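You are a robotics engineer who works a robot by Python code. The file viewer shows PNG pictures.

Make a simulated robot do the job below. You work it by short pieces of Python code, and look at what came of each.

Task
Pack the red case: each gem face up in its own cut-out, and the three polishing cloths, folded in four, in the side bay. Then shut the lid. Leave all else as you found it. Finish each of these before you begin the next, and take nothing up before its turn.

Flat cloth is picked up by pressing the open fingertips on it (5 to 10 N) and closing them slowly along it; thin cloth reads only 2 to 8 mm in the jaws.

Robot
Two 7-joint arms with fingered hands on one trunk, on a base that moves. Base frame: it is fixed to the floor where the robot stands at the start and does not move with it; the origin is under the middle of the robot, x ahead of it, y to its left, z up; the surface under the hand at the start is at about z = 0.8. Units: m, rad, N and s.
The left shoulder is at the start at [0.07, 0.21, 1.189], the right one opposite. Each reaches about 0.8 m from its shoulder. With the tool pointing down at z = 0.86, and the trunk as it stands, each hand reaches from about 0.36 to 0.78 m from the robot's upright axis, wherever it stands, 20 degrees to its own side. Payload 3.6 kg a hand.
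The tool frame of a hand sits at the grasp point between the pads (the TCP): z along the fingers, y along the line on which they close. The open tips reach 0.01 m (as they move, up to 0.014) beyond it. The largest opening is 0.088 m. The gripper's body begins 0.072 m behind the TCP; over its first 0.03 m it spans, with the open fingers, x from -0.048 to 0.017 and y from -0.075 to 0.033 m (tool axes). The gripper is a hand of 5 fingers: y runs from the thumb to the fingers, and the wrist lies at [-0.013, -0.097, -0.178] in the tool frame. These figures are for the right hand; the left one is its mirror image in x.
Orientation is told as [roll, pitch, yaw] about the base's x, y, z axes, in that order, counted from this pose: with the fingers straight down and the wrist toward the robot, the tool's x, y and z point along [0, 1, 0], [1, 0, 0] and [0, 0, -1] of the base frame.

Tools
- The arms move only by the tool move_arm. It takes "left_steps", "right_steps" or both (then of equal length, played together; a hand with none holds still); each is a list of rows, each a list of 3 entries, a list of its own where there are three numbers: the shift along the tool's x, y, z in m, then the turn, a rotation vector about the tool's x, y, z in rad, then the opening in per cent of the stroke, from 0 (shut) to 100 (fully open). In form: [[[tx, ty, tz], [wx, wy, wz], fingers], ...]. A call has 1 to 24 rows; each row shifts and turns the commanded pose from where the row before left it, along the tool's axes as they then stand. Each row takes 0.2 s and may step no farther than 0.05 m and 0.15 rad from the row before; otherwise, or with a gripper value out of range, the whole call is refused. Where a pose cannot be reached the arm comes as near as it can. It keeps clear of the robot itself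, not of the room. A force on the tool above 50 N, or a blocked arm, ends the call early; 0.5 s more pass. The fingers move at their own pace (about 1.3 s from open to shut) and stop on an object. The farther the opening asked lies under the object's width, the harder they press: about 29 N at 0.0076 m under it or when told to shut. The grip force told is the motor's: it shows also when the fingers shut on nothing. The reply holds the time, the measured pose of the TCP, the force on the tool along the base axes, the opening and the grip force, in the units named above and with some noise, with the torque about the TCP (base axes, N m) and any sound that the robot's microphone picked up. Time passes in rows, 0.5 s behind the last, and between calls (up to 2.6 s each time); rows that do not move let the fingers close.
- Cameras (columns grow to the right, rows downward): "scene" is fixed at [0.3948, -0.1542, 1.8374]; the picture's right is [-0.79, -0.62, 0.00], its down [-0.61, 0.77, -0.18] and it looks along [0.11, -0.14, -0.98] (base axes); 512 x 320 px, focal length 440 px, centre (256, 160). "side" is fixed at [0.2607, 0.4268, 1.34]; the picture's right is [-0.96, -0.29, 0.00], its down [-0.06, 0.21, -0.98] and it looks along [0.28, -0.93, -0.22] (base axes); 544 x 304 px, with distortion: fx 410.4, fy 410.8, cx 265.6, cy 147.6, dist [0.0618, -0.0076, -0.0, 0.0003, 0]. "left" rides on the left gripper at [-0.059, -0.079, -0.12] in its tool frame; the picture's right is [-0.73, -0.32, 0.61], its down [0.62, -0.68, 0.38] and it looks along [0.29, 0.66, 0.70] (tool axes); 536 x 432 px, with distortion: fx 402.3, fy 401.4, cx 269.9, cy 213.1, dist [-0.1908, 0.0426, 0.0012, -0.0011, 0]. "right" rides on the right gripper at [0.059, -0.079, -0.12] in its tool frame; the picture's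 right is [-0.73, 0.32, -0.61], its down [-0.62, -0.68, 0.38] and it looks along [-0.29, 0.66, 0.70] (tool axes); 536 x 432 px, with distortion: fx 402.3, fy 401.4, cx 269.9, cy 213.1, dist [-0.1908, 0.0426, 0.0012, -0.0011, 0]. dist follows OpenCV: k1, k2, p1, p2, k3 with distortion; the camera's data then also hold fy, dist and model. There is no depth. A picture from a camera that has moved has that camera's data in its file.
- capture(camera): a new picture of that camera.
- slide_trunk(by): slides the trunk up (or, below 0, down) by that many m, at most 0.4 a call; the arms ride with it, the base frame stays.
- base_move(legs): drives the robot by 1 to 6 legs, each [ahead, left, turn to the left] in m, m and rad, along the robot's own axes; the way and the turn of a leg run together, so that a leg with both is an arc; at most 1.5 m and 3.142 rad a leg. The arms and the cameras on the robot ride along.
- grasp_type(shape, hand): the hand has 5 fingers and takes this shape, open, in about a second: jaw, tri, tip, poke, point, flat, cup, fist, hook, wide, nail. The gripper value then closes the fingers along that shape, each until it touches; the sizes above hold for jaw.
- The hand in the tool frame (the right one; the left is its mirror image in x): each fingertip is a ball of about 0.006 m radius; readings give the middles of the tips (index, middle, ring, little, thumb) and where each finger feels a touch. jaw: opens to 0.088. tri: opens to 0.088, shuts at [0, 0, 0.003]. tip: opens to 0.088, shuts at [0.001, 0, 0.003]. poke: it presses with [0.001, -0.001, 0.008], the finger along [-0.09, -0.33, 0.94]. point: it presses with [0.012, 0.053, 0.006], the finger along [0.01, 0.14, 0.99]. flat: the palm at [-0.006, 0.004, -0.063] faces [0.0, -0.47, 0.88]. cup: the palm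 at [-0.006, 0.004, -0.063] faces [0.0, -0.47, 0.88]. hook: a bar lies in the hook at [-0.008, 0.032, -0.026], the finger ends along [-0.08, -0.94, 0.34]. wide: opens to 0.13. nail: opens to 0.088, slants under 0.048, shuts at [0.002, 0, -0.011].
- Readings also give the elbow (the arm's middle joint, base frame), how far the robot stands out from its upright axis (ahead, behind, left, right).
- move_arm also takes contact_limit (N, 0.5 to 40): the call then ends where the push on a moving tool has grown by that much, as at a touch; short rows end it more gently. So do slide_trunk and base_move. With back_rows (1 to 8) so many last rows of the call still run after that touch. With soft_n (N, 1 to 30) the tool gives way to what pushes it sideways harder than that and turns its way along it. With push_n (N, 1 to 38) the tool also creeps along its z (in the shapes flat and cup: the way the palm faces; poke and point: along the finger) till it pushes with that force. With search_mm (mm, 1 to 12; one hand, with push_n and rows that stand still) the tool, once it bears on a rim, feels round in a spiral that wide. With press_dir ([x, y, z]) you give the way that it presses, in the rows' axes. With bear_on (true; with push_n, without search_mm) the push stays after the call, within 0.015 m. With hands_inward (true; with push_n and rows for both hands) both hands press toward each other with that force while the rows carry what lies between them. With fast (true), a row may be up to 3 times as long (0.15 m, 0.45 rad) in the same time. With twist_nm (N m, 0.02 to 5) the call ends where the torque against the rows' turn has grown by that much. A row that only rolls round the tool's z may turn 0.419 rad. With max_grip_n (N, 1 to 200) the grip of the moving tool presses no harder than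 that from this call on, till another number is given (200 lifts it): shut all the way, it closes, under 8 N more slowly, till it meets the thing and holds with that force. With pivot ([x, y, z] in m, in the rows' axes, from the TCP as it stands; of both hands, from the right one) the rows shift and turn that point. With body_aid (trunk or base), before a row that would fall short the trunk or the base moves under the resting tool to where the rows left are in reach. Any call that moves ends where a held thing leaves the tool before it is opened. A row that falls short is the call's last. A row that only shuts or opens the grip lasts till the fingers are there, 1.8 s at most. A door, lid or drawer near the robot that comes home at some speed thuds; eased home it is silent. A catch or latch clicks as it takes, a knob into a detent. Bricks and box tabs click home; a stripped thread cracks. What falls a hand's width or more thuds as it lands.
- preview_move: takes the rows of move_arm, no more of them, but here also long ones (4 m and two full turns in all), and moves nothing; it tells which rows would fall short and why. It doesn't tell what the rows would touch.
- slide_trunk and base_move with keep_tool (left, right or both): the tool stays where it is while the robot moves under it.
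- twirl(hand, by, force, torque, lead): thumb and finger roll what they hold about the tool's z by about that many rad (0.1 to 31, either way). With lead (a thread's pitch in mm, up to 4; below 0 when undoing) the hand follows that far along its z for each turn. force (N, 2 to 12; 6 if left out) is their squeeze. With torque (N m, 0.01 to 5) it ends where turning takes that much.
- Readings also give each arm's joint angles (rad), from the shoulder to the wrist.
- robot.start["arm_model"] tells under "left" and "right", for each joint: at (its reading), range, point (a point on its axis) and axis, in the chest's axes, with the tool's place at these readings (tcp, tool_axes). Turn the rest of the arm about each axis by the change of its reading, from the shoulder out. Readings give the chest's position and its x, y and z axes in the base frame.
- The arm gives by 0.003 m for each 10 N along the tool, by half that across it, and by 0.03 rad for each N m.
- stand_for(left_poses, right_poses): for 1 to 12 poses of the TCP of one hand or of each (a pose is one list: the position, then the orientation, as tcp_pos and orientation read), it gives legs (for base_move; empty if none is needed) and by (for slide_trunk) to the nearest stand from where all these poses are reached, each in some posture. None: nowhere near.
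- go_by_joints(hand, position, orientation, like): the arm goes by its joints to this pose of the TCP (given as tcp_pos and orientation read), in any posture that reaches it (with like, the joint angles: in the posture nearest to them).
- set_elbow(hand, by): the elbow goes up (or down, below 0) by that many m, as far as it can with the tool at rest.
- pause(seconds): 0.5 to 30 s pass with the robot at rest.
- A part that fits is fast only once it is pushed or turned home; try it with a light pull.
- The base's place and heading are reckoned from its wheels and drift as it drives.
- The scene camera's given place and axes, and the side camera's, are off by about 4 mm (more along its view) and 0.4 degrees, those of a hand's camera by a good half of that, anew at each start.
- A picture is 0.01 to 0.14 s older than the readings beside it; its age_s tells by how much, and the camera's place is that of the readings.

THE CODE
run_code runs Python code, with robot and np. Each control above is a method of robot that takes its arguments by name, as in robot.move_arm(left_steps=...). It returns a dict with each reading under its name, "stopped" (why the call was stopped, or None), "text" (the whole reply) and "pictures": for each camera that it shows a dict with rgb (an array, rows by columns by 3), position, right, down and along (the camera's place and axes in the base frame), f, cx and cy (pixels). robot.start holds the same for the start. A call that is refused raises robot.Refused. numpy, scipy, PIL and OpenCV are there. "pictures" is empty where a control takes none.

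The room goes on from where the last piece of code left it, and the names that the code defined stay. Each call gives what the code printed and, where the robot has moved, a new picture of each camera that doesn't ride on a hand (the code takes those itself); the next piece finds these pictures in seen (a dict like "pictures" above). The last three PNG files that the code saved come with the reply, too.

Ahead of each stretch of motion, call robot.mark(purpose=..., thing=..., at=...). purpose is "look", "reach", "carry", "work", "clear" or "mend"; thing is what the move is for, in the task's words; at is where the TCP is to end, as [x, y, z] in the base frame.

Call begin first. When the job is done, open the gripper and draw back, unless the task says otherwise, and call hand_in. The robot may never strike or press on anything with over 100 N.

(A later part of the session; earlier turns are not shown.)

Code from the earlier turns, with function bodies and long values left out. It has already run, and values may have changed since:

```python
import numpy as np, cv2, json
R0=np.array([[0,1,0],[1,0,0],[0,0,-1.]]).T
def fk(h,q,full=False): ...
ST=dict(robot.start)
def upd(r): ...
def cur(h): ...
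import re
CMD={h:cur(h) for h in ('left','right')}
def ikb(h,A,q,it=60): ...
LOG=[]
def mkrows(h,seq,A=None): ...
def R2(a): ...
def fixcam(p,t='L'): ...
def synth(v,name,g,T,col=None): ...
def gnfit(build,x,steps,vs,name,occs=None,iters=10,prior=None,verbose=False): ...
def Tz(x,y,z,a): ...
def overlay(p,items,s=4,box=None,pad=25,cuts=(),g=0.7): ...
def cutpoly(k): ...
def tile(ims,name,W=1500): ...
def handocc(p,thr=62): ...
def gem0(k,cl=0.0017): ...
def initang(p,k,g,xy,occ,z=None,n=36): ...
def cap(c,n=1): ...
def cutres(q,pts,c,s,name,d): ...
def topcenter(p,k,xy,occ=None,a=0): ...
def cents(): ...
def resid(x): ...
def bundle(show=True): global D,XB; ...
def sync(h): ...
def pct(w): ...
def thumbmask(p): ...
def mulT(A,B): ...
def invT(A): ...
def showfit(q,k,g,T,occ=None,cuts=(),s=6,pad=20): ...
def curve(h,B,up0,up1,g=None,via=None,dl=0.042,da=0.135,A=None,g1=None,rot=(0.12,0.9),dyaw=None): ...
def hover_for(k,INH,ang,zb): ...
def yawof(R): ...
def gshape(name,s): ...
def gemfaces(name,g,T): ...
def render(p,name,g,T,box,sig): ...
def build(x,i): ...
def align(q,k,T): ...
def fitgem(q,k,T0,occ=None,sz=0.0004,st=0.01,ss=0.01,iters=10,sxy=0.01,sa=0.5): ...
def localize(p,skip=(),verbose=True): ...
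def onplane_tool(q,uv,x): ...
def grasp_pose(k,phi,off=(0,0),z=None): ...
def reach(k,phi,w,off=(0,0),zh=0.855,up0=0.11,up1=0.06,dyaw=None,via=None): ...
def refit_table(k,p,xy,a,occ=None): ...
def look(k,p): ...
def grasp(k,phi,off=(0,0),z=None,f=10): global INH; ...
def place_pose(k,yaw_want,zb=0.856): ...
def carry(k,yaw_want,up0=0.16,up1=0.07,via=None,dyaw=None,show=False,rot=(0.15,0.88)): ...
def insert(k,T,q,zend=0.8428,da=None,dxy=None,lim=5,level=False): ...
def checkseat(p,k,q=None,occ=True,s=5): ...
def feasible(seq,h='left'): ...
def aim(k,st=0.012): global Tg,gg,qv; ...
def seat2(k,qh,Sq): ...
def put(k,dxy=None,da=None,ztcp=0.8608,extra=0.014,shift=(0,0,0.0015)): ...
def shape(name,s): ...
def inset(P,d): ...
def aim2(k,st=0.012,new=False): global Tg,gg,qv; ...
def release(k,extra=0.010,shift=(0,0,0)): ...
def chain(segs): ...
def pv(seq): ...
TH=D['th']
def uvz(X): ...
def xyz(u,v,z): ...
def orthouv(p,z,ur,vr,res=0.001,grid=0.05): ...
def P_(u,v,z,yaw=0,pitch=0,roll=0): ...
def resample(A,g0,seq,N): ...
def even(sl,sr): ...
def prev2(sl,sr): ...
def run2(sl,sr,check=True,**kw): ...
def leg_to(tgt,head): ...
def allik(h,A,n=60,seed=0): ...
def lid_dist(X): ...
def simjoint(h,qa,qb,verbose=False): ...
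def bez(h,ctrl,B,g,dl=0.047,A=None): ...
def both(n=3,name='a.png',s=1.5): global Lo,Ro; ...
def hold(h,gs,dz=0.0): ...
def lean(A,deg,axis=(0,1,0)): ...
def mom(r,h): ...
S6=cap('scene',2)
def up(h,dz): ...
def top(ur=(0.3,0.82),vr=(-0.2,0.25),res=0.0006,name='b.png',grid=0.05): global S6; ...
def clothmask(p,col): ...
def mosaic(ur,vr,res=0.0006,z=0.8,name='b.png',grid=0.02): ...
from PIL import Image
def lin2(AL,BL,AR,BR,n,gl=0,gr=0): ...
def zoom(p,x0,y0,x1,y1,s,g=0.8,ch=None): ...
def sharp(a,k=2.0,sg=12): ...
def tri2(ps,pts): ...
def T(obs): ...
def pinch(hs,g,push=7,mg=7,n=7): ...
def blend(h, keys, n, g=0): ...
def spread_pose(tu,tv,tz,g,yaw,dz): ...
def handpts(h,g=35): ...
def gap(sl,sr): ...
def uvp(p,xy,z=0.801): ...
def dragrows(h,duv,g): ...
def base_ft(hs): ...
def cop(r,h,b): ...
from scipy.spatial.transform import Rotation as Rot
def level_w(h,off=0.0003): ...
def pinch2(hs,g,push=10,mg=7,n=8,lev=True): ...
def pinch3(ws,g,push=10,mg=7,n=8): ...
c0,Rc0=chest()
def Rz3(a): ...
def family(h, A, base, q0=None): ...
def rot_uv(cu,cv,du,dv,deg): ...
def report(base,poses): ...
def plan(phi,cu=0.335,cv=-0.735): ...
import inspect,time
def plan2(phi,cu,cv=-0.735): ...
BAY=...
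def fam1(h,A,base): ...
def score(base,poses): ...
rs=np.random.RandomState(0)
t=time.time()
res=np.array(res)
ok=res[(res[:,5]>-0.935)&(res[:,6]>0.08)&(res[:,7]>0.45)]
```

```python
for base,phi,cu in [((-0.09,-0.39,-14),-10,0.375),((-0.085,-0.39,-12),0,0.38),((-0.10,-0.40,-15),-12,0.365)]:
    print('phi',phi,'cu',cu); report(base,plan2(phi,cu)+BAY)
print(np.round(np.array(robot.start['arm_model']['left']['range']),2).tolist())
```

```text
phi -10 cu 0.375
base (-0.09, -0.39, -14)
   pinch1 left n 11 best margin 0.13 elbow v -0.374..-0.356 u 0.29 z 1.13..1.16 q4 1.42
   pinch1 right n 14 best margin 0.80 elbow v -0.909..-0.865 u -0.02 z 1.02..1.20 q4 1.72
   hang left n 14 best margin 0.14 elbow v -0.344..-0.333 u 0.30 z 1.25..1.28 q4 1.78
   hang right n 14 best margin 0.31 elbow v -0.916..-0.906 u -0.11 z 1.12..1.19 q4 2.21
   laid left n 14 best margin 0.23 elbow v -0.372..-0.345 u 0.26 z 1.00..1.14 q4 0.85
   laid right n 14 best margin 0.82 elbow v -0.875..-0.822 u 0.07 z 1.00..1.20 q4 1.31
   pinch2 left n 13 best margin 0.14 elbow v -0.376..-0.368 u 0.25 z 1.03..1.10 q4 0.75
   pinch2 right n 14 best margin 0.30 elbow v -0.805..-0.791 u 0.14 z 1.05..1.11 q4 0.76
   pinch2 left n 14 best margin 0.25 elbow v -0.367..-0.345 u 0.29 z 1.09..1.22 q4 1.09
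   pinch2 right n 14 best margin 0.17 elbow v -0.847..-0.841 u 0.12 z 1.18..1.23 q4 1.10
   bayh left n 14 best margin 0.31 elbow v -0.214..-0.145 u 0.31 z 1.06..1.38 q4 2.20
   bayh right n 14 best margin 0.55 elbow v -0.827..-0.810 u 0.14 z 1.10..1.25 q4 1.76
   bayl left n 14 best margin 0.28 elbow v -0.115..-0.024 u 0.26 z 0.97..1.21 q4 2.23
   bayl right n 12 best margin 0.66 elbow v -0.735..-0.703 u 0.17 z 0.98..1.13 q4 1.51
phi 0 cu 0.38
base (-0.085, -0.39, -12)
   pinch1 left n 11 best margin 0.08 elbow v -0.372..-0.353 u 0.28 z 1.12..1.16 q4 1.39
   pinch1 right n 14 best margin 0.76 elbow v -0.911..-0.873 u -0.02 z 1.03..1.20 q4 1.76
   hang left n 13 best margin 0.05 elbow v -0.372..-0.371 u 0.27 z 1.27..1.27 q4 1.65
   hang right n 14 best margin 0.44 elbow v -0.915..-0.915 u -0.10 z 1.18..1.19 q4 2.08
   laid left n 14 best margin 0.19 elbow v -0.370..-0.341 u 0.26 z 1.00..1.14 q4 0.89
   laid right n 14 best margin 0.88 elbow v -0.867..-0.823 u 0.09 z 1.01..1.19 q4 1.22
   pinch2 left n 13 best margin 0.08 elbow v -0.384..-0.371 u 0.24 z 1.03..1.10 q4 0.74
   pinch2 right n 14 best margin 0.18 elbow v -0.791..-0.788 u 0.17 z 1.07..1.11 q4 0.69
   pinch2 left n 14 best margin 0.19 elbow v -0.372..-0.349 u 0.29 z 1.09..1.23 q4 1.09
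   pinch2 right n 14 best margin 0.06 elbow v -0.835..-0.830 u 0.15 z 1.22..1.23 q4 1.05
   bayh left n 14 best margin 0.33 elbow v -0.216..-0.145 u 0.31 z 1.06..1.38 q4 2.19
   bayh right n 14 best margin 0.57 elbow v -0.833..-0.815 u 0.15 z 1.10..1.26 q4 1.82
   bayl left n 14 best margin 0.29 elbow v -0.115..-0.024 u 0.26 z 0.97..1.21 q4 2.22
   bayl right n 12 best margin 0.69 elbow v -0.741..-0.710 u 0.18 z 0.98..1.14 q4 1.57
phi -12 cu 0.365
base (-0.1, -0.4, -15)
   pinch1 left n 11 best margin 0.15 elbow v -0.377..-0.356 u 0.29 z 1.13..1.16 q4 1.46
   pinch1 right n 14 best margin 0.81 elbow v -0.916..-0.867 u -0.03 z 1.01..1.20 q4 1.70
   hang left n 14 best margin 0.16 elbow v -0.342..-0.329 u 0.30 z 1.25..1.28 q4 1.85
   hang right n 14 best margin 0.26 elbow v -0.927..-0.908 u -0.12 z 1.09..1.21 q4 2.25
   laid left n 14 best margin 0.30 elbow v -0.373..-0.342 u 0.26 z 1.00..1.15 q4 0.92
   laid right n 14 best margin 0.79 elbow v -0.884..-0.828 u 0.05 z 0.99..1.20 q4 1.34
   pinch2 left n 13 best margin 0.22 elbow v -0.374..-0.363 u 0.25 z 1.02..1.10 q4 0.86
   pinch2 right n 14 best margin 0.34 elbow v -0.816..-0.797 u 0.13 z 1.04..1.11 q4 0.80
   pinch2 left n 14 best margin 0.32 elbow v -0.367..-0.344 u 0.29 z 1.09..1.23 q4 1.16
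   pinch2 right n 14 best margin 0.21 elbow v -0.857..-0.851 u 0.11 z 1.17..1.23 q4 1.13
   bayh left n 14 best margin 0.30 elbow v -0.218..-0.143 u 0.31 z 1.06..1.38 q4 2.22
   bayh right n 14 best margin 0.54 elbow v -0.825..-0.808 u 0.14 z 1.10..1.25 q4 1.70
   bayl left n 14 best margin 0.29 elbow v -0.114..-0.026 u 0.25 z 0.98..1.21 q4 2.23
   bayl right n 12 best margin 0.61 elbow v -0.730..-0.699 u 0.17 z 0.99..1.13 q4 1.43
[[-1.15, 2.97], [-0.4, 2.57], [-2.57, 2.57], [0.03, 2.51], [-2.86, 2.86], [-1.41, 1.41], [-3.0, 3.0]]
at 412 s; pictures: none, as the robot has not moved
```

```python
for base,phi,cu in [((-0.095,-0.39,-22),-20,0.37),((-0.09,-0.40,-20),-18,0.372),((-0.10,-0.385,-25),-22,0.365)]:
    print('phi',phi,'cu',cu); report(base,plan2(phi,cu,-0.745)+BAY)
print(np.round(family('left',P_(0.321,-0.618,0.81),(-0.095,-0.39,-22)),2))
```

```text
phi -20 cu 0.37
base (-0.095, -0.39, -22)
   pinch1 left n 11 best margin 0.12 elbow v -0.389..-0.373 u 0.31 z 1.14..1.17 q4 1.54
   pinch1 right n 14 best margin 0.87 elbow v -0.901..-0.842 u -0.03 z 0.99..1.20 q4 1.59
   hang left n 14 best margin 0.24 elbow v -0.335..-0.312 u 0.34 z 1.23..1.29 q4 1.92
   hang right n 14 best margin 0.29 elbow v -0.918..-0.887 u -0.12 z 1.06..1.25 q4 2.22
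   laid left n 14 best margin 0.39 elbow v -0.386..-0.353 u 0.29 z 1.00..1.15 q4 0.91
   laid right n 14 best margin 0.77 elbow v -0.869..-0.806 u 0.04 z 0.99..1.19 q4 1.25
   pinch2 left n 13 best margin 0.33 elbow v -0.379..-0.369 u 0.28 z 1.02..1.10 q4 0.88
   pinch2 right n 14 best margin 0.26 elbow v -0.780..-0.767 u 0.13 z 1.06..1.10 q4 0.51
   pinch2 left n 14 best margin 0.44 elbow v -0.372..-0.351 u 0.32 z 1.09..1.22 q4 1.18
   pinch2 right n 14 best margin 0.20 elbow v -0.837..-0.832 u 0.10 z 1.17..1.22 q4 0.96
   bayh left n 14 best margin 0.21 elbow v -0.205..-0.150 u 0.33 z 1.06..1.36 q4 2.31
   bayh right n 14 best margin 0.49 elbow v -0.808..-0.793 u 0.13 z 1.11..1.24 q4 1.59
   bayl left n 14 best margin 0.20 elbow v -0.108..-0.024 u 0.28 z 1.00..1.20 q4 2.31
   bayl right n 12 best margin 0.48 elbow v -0.713..-0.682 u 0.15 z 0.99..1.12 q4 1.32
phi -18 cu 0.372
base (-0.09, -0.4, -20)
   pinch1 left n 11 best margin 0.11 elbow v -0.389..-0.375 u 0.31 z 1.15..1.17 q4 1.56
   pinch1 right n 14 best margin 0.85 elbow v -0.914..-0.857 u -0.03 z 0.99..1.20 q4 1.67
   hang left n 14 best margin 0.22 elbow v -0.341..-0.321 u 0.33 z 1.24..1.29 q4 1.92
   hang right n 14 best margin 0.26 elbow v -0.928..-0.895 u -0.11 z 1.05..1.24 q4 2.25
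   laid left n 14 best margin 0.38 elbow v -0.385..-0.351 u 0.29 z 0.99..1.15 q4 0.96
   laid right n 14 best margin 0.78 elbow v -0.883..-0.820 u 0.05 z 0.99..1.20 q4 1.31
   pinch2 left n 13 best margin 0.32 elbow v -0.379..-0.368 u 0.28 z 1.01..1.10 q4 0.92
   pinch2 right n 14 best margin 0.33 elbow v -0.808..-0.789 u 0.12 z 1.05..1.11 q4 0.68
   pinch2 left n 14 best margin 0.42 elbow v -0.373..-0.351 u 0.32 z 1.08..1.23 q4 1.21
   pinch2 right n 14 best margin 0.22 elbow v -0.854..-0.848 u 0.11 z 1.16..1.22 q4 1.05
   bayh left n 14 best margin 0.19 elbow v -0.205..-0.149 u 0.33 z 1.06..1.36 q4 2.32
   bayh right n 14 best margin 0.53 elbow v -0.821..-0.804 u 0.14 z 1.10..1.25 q4 1.65
   bayl left n 14 best margin 0.20 elbow v -0.107..-0.024 u 0.27 z 1.00..1.20 q4 2.31
   bayl right n 12 best margin 0.51 elbow v -0.724..-0.692 u 0.16 z 0.99..1.12 q4 1.38
phi -22 cu 0.365
base (-0.1, -0.385, -25)
   pinch1 left n 12 best margin 0.12 elbow v -0.392..-0.377 u 0.31 z 1.15..1.17 q4 1.56
   pinch1 right n 14 best margin 0.87 elbow v -0.890..-0.829 u -0.04 z 0.99..1.20 q4 1.51
   hang left n 14 best margin 0.26 elbow v -0.334..-0.308 u 0.34 z 1.23..1.29 q4 1.95
   hang right n 14 best margin 0.32 elbow v -0.912..-0.885 u -0.12 z 1.06..1.27 q4 2.19
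   laid left n 14 best margin 0.45 elbow v -0.387..-0.352 u 0.30 z 0.99..1.15 q4 0.95
   laid right n 14 best margin 0.76 elbow v -0.858..-0.795 u 0.03 z 0.99..1.19 q4 1.19
   pinch2 left n 13 best margin 0.40 elbow v -0.378..-0.367 u 0.29 z 1.01..1.10 q4 0.92
   pinch2 right NONE
   pinch2 left n 14 best margin 0.50 elbow v -0.371..-0.350 u 0.32 z 1.09..1.23 q4 1.22
   pinch2 right n 14 best margin 0.17 elbow v -0.822..-0.818 u 0.09 z 1.17..1.21 q4 0.86
   bayh left n 14 best margin 0.19 elbow v -0.203..-0.151 u 0.34 z 1.06..1.36 q4 2.33
   bayh right n 14 best margin 0.44 elbow v -0.795..-0.782 u 0.12 z 1.12..1.24 q4 1.50
   bayl left n 14 best margin 0.19 elbow v -0.106..-0.024 u 0.28 z 1.01..1.19 q4 2.32
   bayl right n 12 best margin 0.41 elbow v -0.700..-0.669 u 0.14 z 1.00..1.11 q4 1.23
[[ 1.49 -0.07 -2.15  1.54  0.91 -1.37  2.28  0.31 -0.38  1.15  0.05]
 [ 1.49 -0.08 -2.16  1.54  0.92 -1.36  2.28  0.31 -0.38  1.15  0.05]
 [ 1.5  -0.08 -2.17  1.54  0.93 -1.35  2.29  0.31 -0.38  1.15  0.06]
 [ 1.47 -0.07 -2.14  1.54  0.9  -1.38  2.27  0.31 -0.37  1.14  0.03]
 [ 1.47 -0.06 -2.14  1.54  0.9  -1.38  2.27  0.31 -0.37  1.14  0.03]
 [ 1.48 -0.07 -2.15  1.54  0.91 -1.37  2.27  0.31 -0.38  1.15  0.04]
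 [ 1.47 -0.06 -2.14  1.54  0.9  -1.38  2.27  0.31 -0.37  1.14  0.03]
 [ 1.47 -0.06 -2.13  1.54  0.9  -1.38  2.27  0.31 -0.37  1.14  0.03]
 [ 1.47 -0.06 -2.13  1.54  0.9  -1.38  2.26  0.31 -0.37  1.14  0.03]
 [ 1.55 -0.12 -2.24  1.54  0.99 -1.3   2.33  0.3  -0.39  1.17  0.12]
 [ 1.47 -0.06 -2.13  1.54  0.89 -1.38  2.26  0.31 -0.37  1.14  0.03]]
at 412 s; pictures: none, as the robot has not moved
```

```python
seenb=[]
for t in LOG:
    m=re.search(r'robot x, y, heading[^\[]*\[([^\]]*)\]',t)
    if m:
        b=tuple(np.round([float(x) for x in m.group(1).split(',')],2))
        if not seenb or np.abs(np.array(b)-seenb[-1]).max()>0.015: seenb.append(b)
for b in seenb: print(np.round(uvz([b[0],b[1],0])[:2],3),round(np.degrees(b[2]-TH),1))
print(robot.start['stands out'])
both(3)
Image.fromarray(orthouv(fixcam(S6,'S'),0.25,(-0.45,0.2),(-0.9,-0.1),0.001,0.05)).save('b.png')
```

```text
[-0.127 -0.147] -6.4
[-0.017  0.032] -0.1
[-0.117  0.033] -0.1
[-0.114 -0.48 ] -0.1
[0.55, 0.27, 0.32, 0.58]
at 412 s; pictures: a.png, b.png
```

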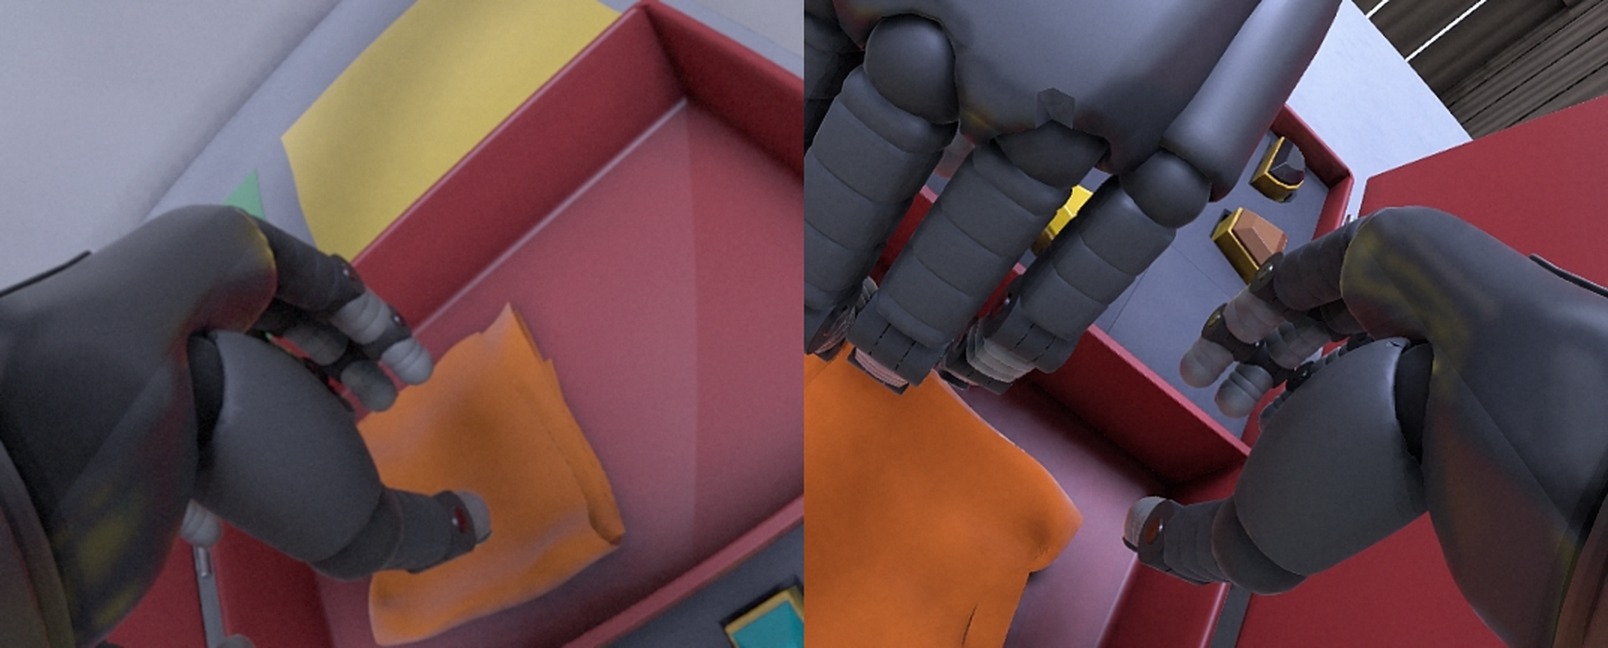

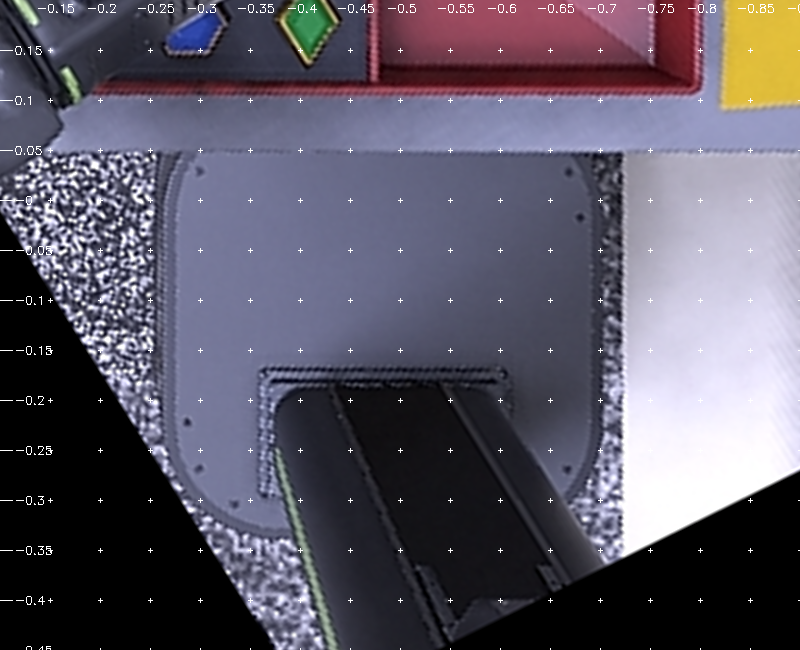

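```python
NB=(-0.09,-0.40,-19.0)
def base_now():
    bx,by,bh=ST['robot x, y, heading']; p=uvz([bx,by,0]); return (p[0],p[1],np.degrees(bh-TH))
def to_now(u,v,z,yaw,NB):
    b=base_now(); d=R2(-np.radians(NB[2]))@np.array([u-NB[0],v-NB[1]]); d=R2(np.radians(b[2]))@d
    return (b[0]+d[0],b[1]+d[1],z,yaw-NB[2]+b[2])
print(base_now())
Lh=to_now(0.315,-0.605,0.935,-5,NB); Rh=to_now(0.33,-0.81,0.935,3,NB); print(Lh,Rh)
l0=uvz(CMD['left'][0]); r0=uvz(CMD['right'][0])
sl=blend('left',[(0,*l0,-90,0),(0.35,0.352,-0.44,0.94,-68,0),(1,*Lh,0)],14,52)
sr=blend('right',[(0,*r0,90,0),(0.35,0.452,-0.53,0.945,70,0),(1,*Rh,0)],14,52)
print(gap(sl,sr))
print([round(float(np.min(lid_dist(handpts('right',52)@A[1].T+A[0]))),3) for A,g in sr])
print(prev2(sl,sr))
print(np.round(fam1('right',sr[-1][0],base_now()),3))
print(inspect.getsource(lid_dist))
```

```text
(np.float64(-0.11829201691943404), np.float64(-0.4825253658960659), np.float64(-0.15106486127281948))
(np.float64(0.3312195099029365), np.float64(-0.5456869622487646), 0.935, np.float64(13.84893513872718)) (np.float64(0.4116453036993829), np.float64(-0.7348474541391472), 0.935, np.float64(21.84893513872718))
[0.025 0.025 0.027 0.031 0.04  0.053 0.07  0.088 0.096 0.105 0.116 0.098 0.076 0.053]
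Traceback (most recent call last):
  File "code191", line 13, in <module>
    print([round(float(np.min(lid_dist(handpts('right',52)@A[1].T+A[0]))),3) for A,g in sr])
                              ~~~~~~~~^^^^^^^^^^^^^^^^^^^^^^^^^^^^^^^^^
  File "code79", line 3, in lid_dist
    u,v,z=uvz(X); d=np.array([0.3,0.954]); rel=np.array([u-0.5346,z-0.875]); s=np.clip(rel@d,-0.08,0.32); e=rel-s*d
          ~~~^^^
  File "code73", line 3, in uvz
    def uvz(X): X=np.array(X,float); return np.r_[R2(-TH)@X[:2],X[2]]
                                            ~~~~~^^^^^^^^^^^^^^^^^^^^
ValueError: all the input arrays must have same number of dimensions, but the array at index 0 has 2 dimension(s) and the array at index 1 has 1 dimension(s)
at 412 s; pictures: none, as the robot has not moved
```

```python
def UV(X):
    X=np.atleast_2d(X); return np.c_[X[:,:2]@R2(-TH).T,X[:,2]]
def lidd(X):
    U=UV(X); d=np.array([0.3,0.954]); rel=U[:,[0,2]]-[0.5346,0.875]; s=np.clip(rel@d,-0.08,0.33); e=rel-s[:,None]*d
    dv=np.maximum(0,np.maximum(U[:,1]+0.132,-0.565-U[:,1]))
    return np.sqrt((e**2).sum(1)+dv**2)
def hp(h,A,g): return handpts(h,g)@A[1].T+A[0]
print([round(float(lidd(hp('right',A,52)).min()),3) for A,g in sr])
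print(prev2(sl,sr))
print(np.round(fam1('right',sr[-1][0],base_now()),3))
print(handpts('right',52).shape, handpts('right',52).min(0),handpts('right',52).max(0))
```

```text
[0.04, 0.041, 0.042, 0.043, 0.044, 0.045, 0.046, 0.053, 0.071, 0.093, 0.112, 0.128, 0.147, 0.168]
['every row is in reach']
[[ 0.85   1.068 -0.921  1.903  1.041 -1.061  0.374  0.087 -0.95   1.093  0.353]
 [ 1.421  1.147 -1.637  1.903  1.131 -0.816  0.533  0.1   -0.96   1.166  0.598]
 [ 1.879  1.069 -2.215  1.903  1.176 -0.608  0.673  0.114 -0.95   1.225  0.351]]
(1642, 3) [-0.057 -0.139 -0.222] [0.083 0.05  0.009]
at 412 s; pictures: scene, side
```

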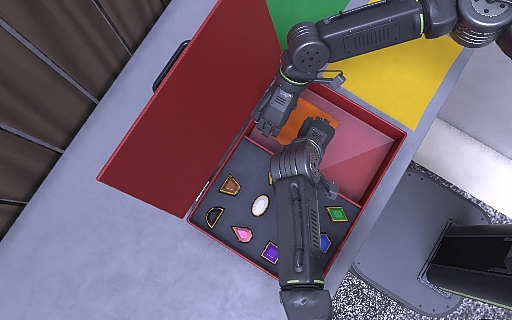

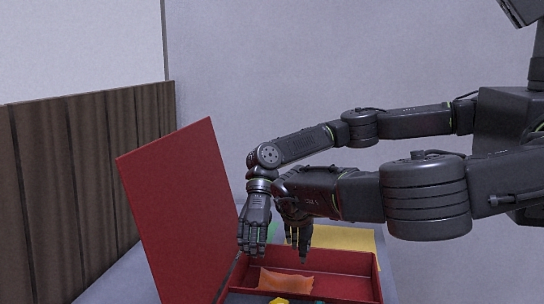

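```python
def ride(A,b0,b1):
    p0=np.array(xyz(b0[0],b0[1],0)); p1=np.array(xyz(b1[0],b1[1],0)); R=Rz3(np.radians(b1[2]-b0[2]))
    return (p1+R@(A[0]-p0),R@A[1])
b0=np.array(base_now())
for s in np.linspace(0,1,6):
    b=b0+(np.array(NB)-b0)*s
    A=ride(CMD['right'],b0,b); B=ride(CMD['left'],b0,b)
    e=ride((np.array(ST['right_elbow']),np.eye(3)),b0,b)[0]
    print(np.round(uvz(A[0]),3),round(float(lidd(hp('right',A,40)).min()),3),np.round(uvz(B[0]),3),round(float(lidd(hp('left',B,40)).min()),3),np.round(uvz(e),3))
```

```text
[ 0.465 -0.417  0.925] 0.039 [ 0.372 -0.416  0.925] 0.128 [ 0.254 -0.7    1.15 ]
[ 0.474 -0.439  0.925] 0.028 [ 0.381 -0.432  0.925] 0.12 [ 0.244 -0.707  1.15 ]
[ 0.48  -0.461  0.925] 0.019 [ 0.388 -0.448  0.925] 0.115 [ 0.233 -0.714  1.15 ]
[ 0.483 -0.483  0.925] 0.013 [ 0.393 -0.464  0.925] 0.112 [ 0.221 -0.719  1.15 ]
[ 0.485 -0.505  0.925] 0.01 [ 0.395 -0.48   0.925] 0.106 [ 0.207 -0.723  1.15 ]
[ 0.483 -0.526  0.925] 0.01 [ 0.395 -0.495  0.925] 0.102 [ 0.192 -0.726  1.15 ]
at 412 s; pictures: none, as the robot has not moved
```

```python
Lh=to_now(0.32,-0.57,0.94,-20,NB); Rh=to_now(0.36,-0.755,0.94,18,NB); print(np.round(Lh,3),np.round(Rh,3))
sl=blend('left',[(0,*l0,-90,0),(0.4,0.345,-0.44,0.94,-65,0),(1,*Lh,0)],13,52)
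sr=blend('right',[(0,*r0,90,0),(0.4,0.452,-0.53,0.945,70,0),(1,*Rh,0)],13,52)
print(gap(sl,sr)); f=fam1('right',sr[-1][0],base_now()); print(np.round(f[:,7:],3))
if gap(sl,sr).min()>0.02 and f[:,8].min()>-0.925:
    robot.mark(purpose='reach',thing='yellow polishing cloth',at=list(map(float,xyz(0.321,-0.73,0.814))))
    r=run2(sl,sr)
```

```text
[ 0.325 -0.511  0.94  -1.151] [ 0.422 -0.673  0.94  36.849]
[0.026 0.027 0.03  0.035 0.043 0.055 0.069 0.085 0.095 0.1   0.107 0.106 0.084]
[[ 0.125 -0.922  1.083  0.33 ]
 [ 0.138 -0.935  1.164  0.622]
 [ 0.151 -0.922  1.231  0.394]]
at 412 s; pictures: none, as the robot has not moved
```

```python
Lh=to_now(0.325,-0.555,0.94,-25,NB); Rh=to_now(0.375,-0.725,0.94,27,NB)
sl=blend('left',[(0,*l0,-90,0),(0.4,0.345,-0.437,0.94,-67,0),(1,*Lh,0)],12,52)
sr=blend('right',[(0,*r0,90,0),(0.4,0.454,-0.515,0.945,73,0),(1,*Rh,0)],12,52)
print(gap(sl,sr)); f=fam1('right',sr[-1][0],base_now()); print(np.round(f[:,7:],3))
if gap(sl,sr).min()>0.02 and f[:,8].min()>-0.925:
    robot.mark(purpose='reach',thing='yellow polishing cloth',at=list(map(float,xyz(0.321,-0.73,0.814))))
    r=run2(sl,sr)
    if r and not r['stopped']:
        leg=leg_to(xyz(NB[0],NB[1],0)[:2],TH+np.radians(NB[2])); print(leg)
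        r=upd(robot.base_move(legs=[leg])); LOG.append(r['text']); sync('left'); sync('right')
        print(r['stopped'],np.round(base_now(),3),uvz(ST['left_tcp_pos']),uvz(ST['right_tcp_pos']),uvz(ST['right_elbow']))
        both(3); mosaic((0.14,0.56),(-0.92,-0.52),0.0006,0.8,'b.png',0.02)
```

```text
[0.027 0.029 0.031 0.036 0.041 0.052 0.064 0.08  0.089 0.093 0.098 0.096]
[[ 0.145 -0.903  1.079  0.321]
 [ 0.159 -0.917  1.163  0.631]
 [ 0.171 -0.903  1.231  0.423]]
Traceback (most recent call last):
  File "code195", line 7, in <module>
    r=run2(sl,sr)
  File "code74", line 24, in run2
    r=upd(robot.move_arm(left_steps=ra,right_steps=rb,**kw)); LOG.append(r['text'])
          ~~~~~~~~~~~~~~^^^^^^^^^^^^^^^^^^^^^^^^^^^^^^^^^^^
Refused: row 10 steps farther than a row can; nothing moved
at 412 s; pictures: scene, side
```

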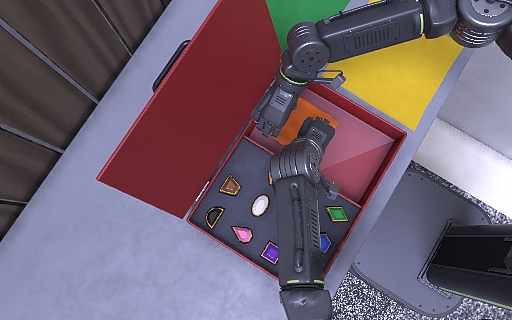

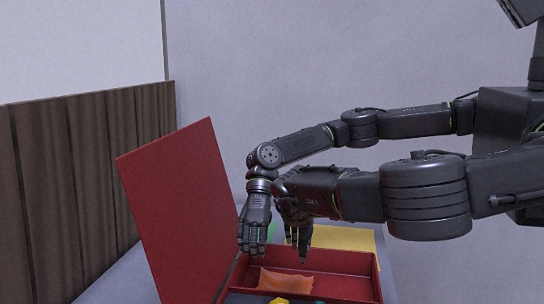

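```python
def maxstep(h,s):
    rows=mkrows(h,s); return max(np.linalg.norm(r[0]) for r in rows),max(np.linalg.norm(r[1]) for r in rows)
def blend2(KL,KR,gl,gr,n0=3,dl=0.045,da=0.145):
    for n in range(n0,60):
        sl=blend('left',KL,n,gl); sr=blend('right',KR,n,gr)
        a=maxstep('left',sl); b=maxstep('right',sr)
        if max(a[0],b[0])<=dl and max(a[1],b[1])<=da: return sl,sr
sl,sr=blend2([(0,*l0,-90,0),(0.35,0.345,-0.437,0.94,-67,0),(1,*Lh,0)],[(0,*r0,90,0),(0.35,0.454,-0.515,0.945,73,0),(1,*Rh,0)],52,52)
print(len(sl),gap(sl,sr))
robot.mark(purpose='reach',thing='yellow polishing cloth',at=list(map(float,xyz(0.321,-0.73,0.814))))
r=run2(sl,sr)
if r and not r['stopped']:
    leg=leg_to(xyz(NB[0],NB[1],0)[:2],TH+np.radians(NB[2])); print(leg)
    r=upd(robot.base_move(legs=[leg])); LOG.append(r['text']); sync('left'); sync('right')
    print(r['stopped'],np.round(base_now(),3),uvz(ST['left_tcp_pos']),uvz(ST['right_tcp_pos']),uvz(ST['right_elbow']))
    both(3); mosaic((0.14,0.56),(-0.92,-0.52),0.0006,0.8,'b.png',0.02)
```

```text
14 [0.026 0.028 0.031 0.035 0.04  0.049 0.059 0.072 0.085 0.091 0.094 0.098 0.102 0.096]
left uvz [ 0.324 -0.496  0.941] err [-0.4 -0.7  0.5] rpy [-0.1  0.2  0.3] F [0.2, -0.6, -0.1] w 0.0454 gf 0.2 elbow [ 0.247 -0.196  1.212] touch None
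right uvz [ 0.427 -0.64   0.94 ] err [0.1 0.2 0.1] rpy [ 0.  -0.4 52.4] F [-0.5, -0.4, 0.3] w 0.0448 gf 0.0 elbow [ 0.167 -0.909  1.215] touch None
t 415.9 stop None ['stands out: [0.61, 0.27, 0.35, 0.5]']
[0.014234026281253906, 0.08647126957988148, -0.32897597866564343]
None [ -0.096  -0.401 -18.486] [ 0.325 -0.554  0.94 ] [ 0.376 -0.723  0.94 ] [ 0.044 -0.895  1.214]
at 418 s; pictures: scene, side, a.png, b.png
```

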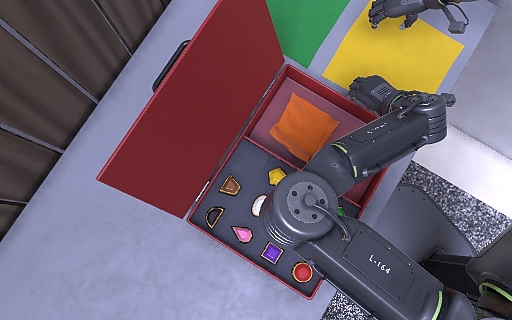

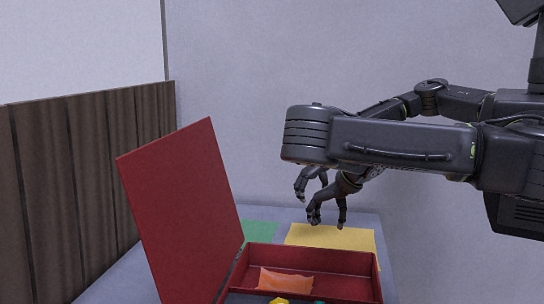

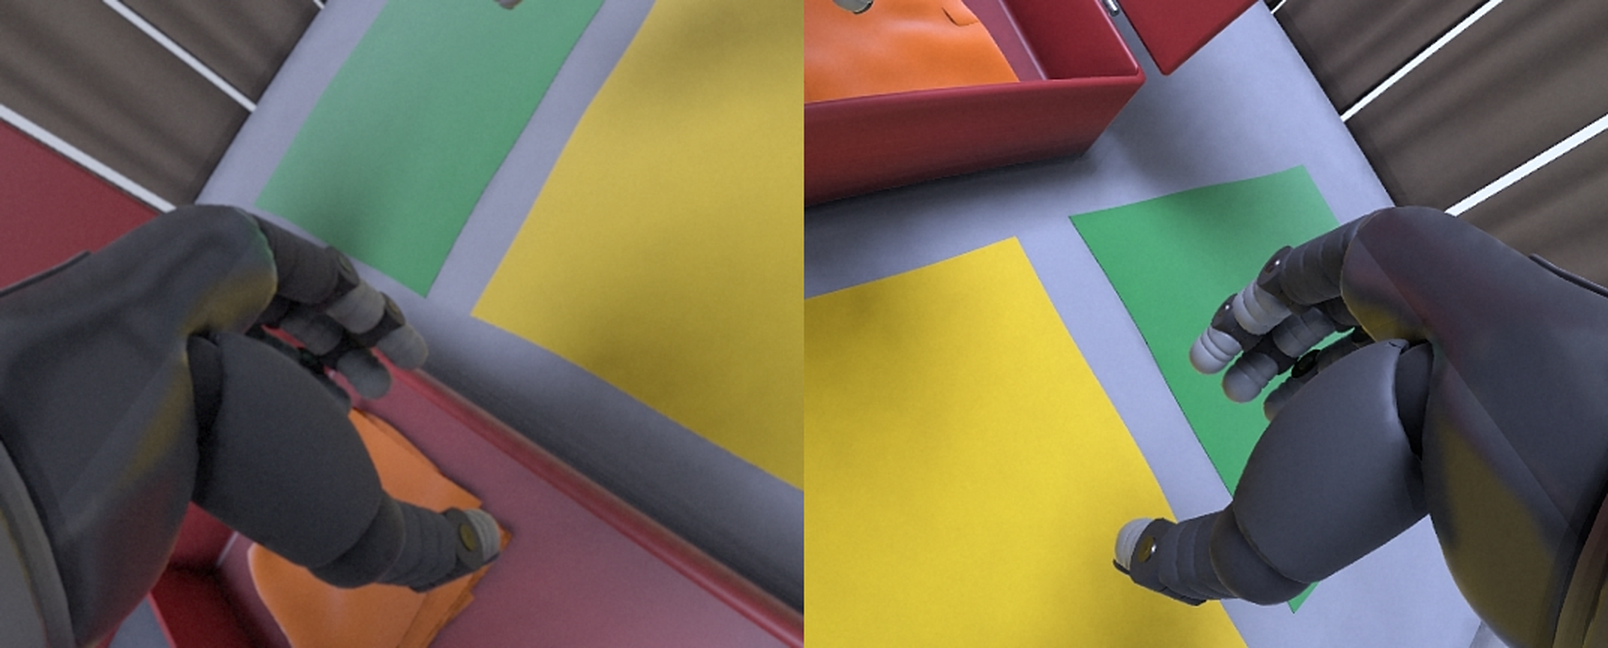

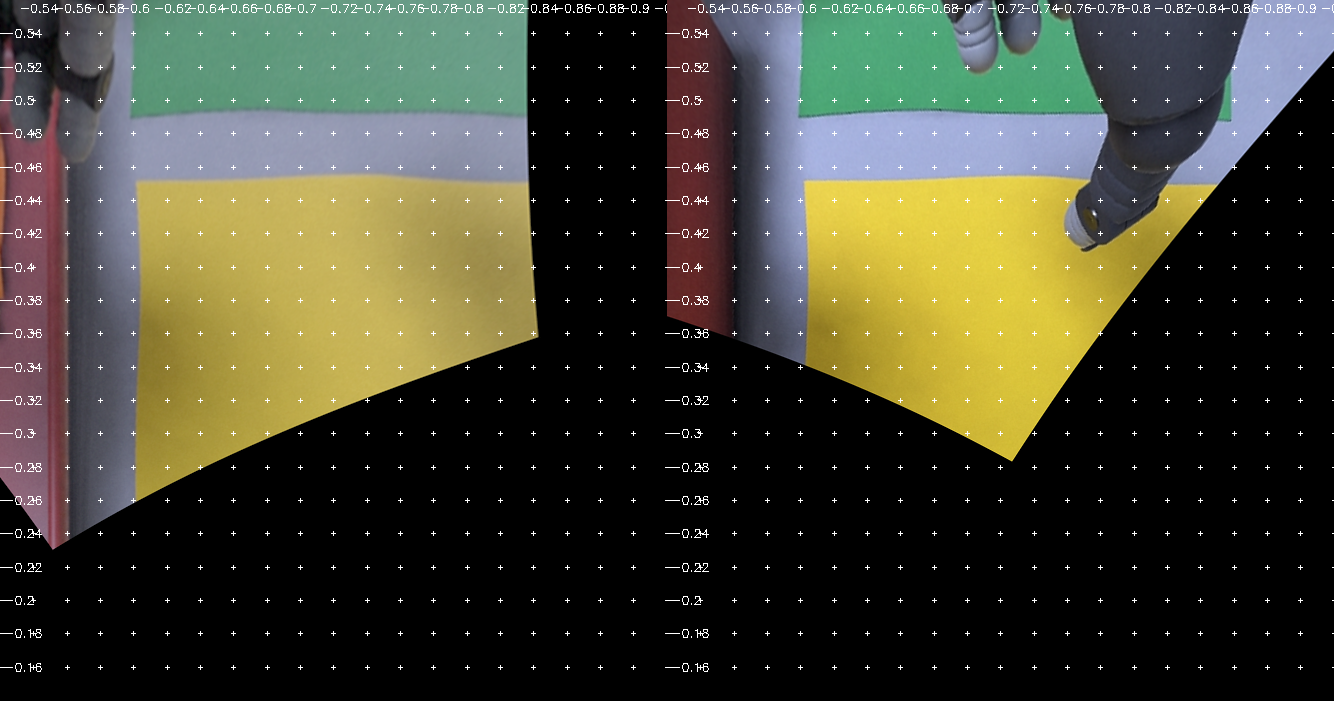

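```python
top((0.14,0.56),(-0.92,-0.52),0.0005,'b.png',0.02)
def corners_report(p,tag,ur,vr,col,res=0.0005,z=0.8005):
    im=orthouv(p,z,ur,vr,res,10).astype(float)
    return im
```

```text
at 418 s; pictures: b.png
```

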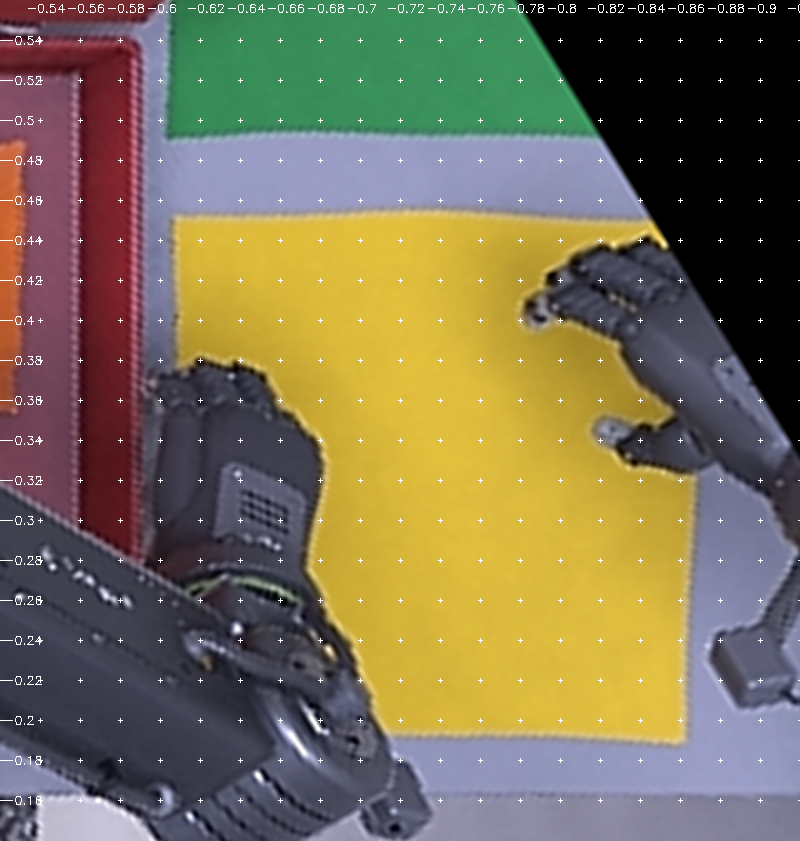

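```python
def key(h):
    p,R=CMD[h]; M=Rot.from_euler('z',-TH).as_matrix()@R@R0.T; e=Rot.from_matrix(M).as_euler('xyz',degrees=True)
    return (*uvz(p),e[2],e[1])
print(np.round(key('left'),3),np.round(key('right'),3))
def case_clear(X,dv=0.005):
    U=UV(X); lo=np.array([0.213,-0.565+dv,0.7]); hi=np.array([0.53,-0.137+dv,0.869])
    return np.linalg.norm(np.maximum(0,np.maximum(lo-U,U-hi)),axis=1)
KL=[(0,*key('left')),(0.4,0.322,-0.613,0.915,-6,-0.4),(0.7,0.3215,-0.622,0.855,0,-0.4),(1,0.3215,-0.622,0.8135,0,-0.4)]
KR=[(0,*key('right')),(0.4,0.333,-0.815,0.905,7,-0.4),(0.7,0.319,-0.843,0.85,0,-0.4),(1,0.318,-0.843,0.8135,0,-0.4)]
sl,sr=blend2(KL,KR,52,52,n0=9)
print(len(sl),gap(sl,sr),[round(float(case_clear(hp('left',A,52)).min()),3) for A,g in sl])
print(prev2(sl,sr)); print(np.round(fam1('right',sr[-1][0],base_now())[:,7:],3))
```

```text
[  0.325  -0.554   0.94  -24.674   0.229] [ 0.376 -0.723  0.94  27.523 -0.401]
9 [0.079 0.066 0.059 0.057 0.057 0.056 0.056 0.056 0.056] [0.059, 0.054, 0.049, 0.041, 0.026, 0.016, 0.016, 0.016, 0.016]
['every row is in reach']
[[ 0.034 -0.854  1.036  0.597]
 [ 0.06  -0.874  1.11   0.849]
 [ 0.091 -0.864  1.166  0.341]]
at 418 s; pictures: scene, side
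```

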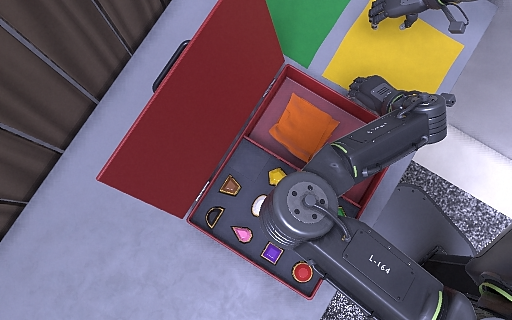

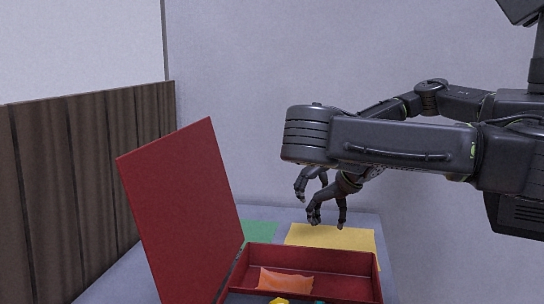

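```python
r=run2(sl,sr)
print({h:np.degrees(level_w(h)) for h in ('left','right')}, ST['left_joint angles'],ST['right_joint angles'])
for h in ('left','right'):
    t=np.array(ST[h+'_fingertips']); A=cur(h); print(h,np.round(UV(t@A[1].T+A[0]),4).tolist())
both(3); mosaic((0.2,0.48),(-0.90,-0.56),0.0005,0.8,'b.png',0.02)
```

```text
left uvz [ 0.322 -0.621  0.814] err [0.2 0.8 0.3] rpy [ 0.  -0.5  6.3] F [-0.5, -1.5, -0.4] w 0.0454 gf 0.0 elbow [ 0.306 -0.367  1.136] touch None
right uvz [ 0.318 -0.843  0.814] err [0.1 0.  0.4] rpy [ 0.1 -0.4  6.2] F [-1.4, 0.4, -0.2] w 0.0448 gf 0.0 elbow [-0.014 -0.916  1.156] touch None
t 420.7 stop None ['stands out: [0.59, 0.27, 0.27, 0.54]']
{'left': np.float64(0.11917257184111232), 'right': np.float64(-0.2697534870104706)} [1.429, -0.093, -2.096, 1.529, 0.843, -1.41, 2.222] [1.435, 1.058, -2.059, 1.695, 0.824, -0.426, 0.848]
left [[0.3507, -0.6257, 0.8107], [0.3511, -0.6123, 0.8111], [0.3506, -0.5987, 0.8132], [0.3526, -0.5856, 0.8243], [0.2929, -0.6223, 0.8108]]
right [[0.3468, -0.8386, 0.8108], [0.3469, -0.8522, 0.811], [0.3469, -0.8664, 0.8136], [0.3486, -0.8789, 0.8232], [0.2878, -0.843, 0.8114]]
at 421 s; pictures: scene, side, a.png, b.png
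```

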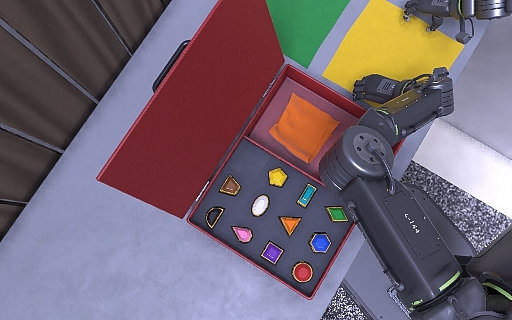

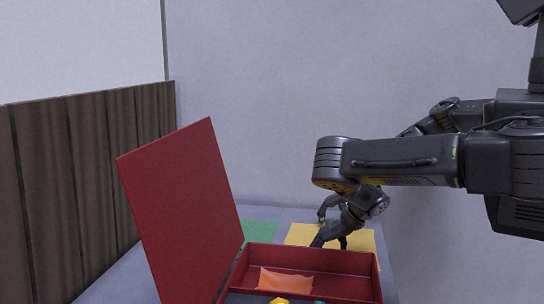

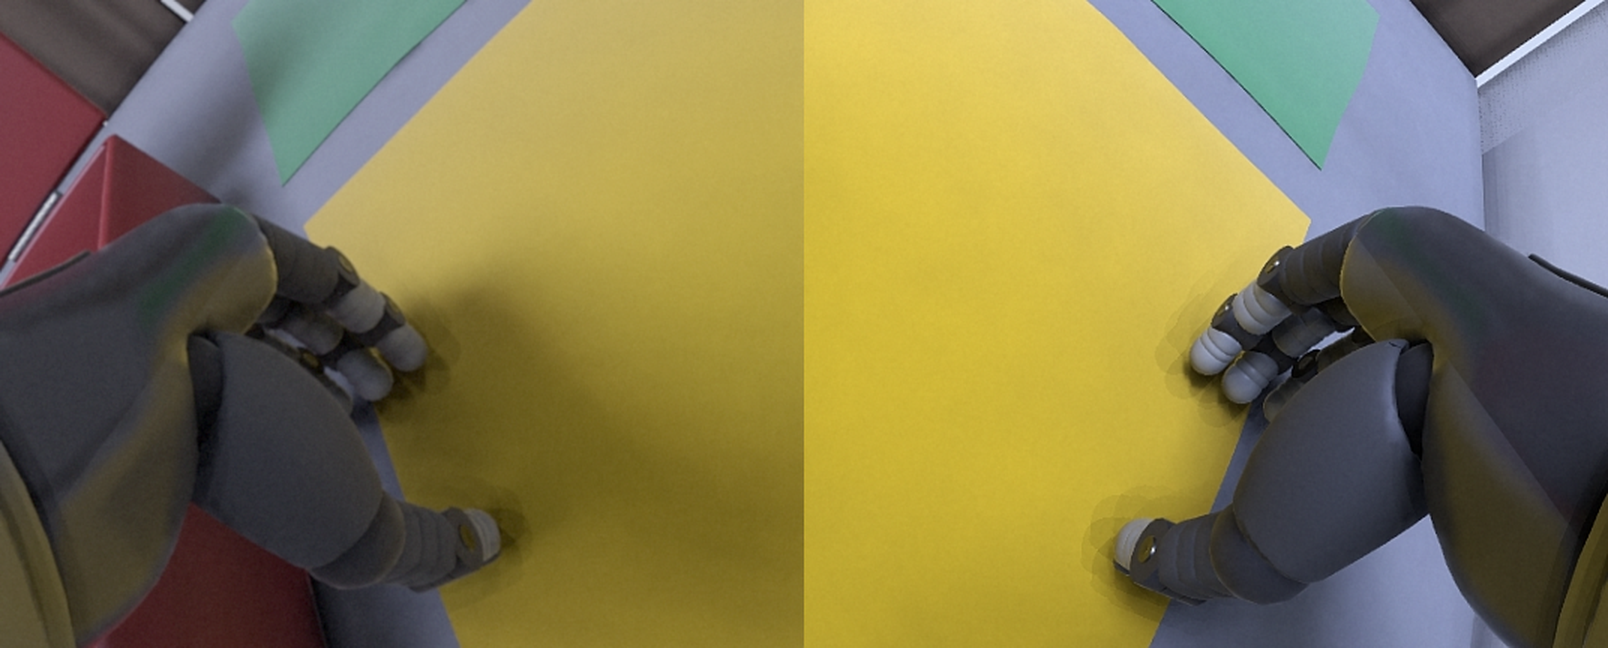

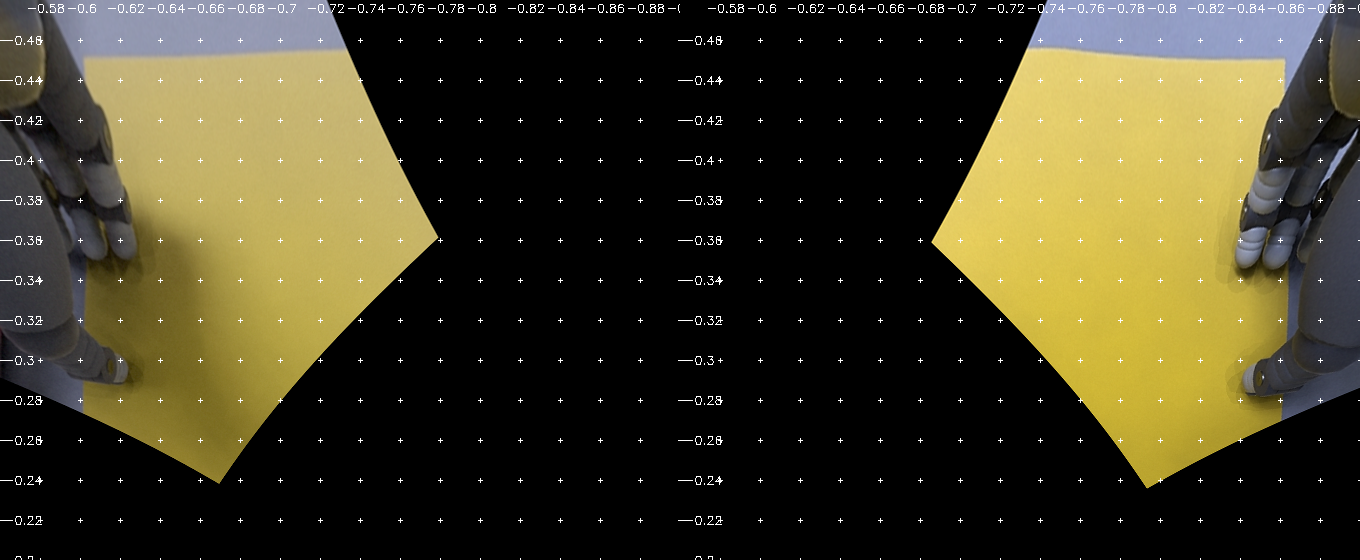

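```python
robot.mark(purpose='work',thing='yellow polishing cloth (pinch its middle line)',at=list(map(float,xyz(0.32,-0.732,0.809))))
r=pinch3({'left':0.12,'right':-0.2},52,push=10,mg=7)
both(3)
```

```text
left pressed None [ 0.322 -0.622  0.81 ] [-0.1, -1.0, 8.7] tips z [0.8072, 0.8076, 0.8097, 0.8207, 0.8084] y [0.0289, 0.0293, 0.0288, 0.0308, -0.0288]
right pressed None [ 0.319 -0.841  0.81 ] [-1.2, -0.4, 10.2] tips z [0.8073, 0.8075, 0.8101, 0.8199, 0.8079] y [0.0287, 0.0288, 0.0289, 0.0307, -0.0306]
left shut None [ 0.32  -0.622  0.811] [-2.3, -1.6, 10.9] 0.0 7.0 gaps [0.012 0.014] [[-0.005, 0.0009, 0.003], [0.0088, 0.0007, 0.0028], [0.0237, -0.0007, 0.0002], [0.0365, 0.0002, -0.0102], [0.0, -0.0102, 0.0041]]
right shut None [ 0.318 -0.841  0.811] [-2.5, 1.2, 9.1] 0.0 7.4 gaps [0.013 0.015] [[0.0059, -0.0002, 0.0028], [-0.0094, 0.0004, 0.0035], [-0.0239, -0.0009, 0.0001], [-0.0367, -0.0005, -0.0107], [0.0001, -0.0113, 0.0031]]
at 425 s; pictures: scene, side, a.png
```

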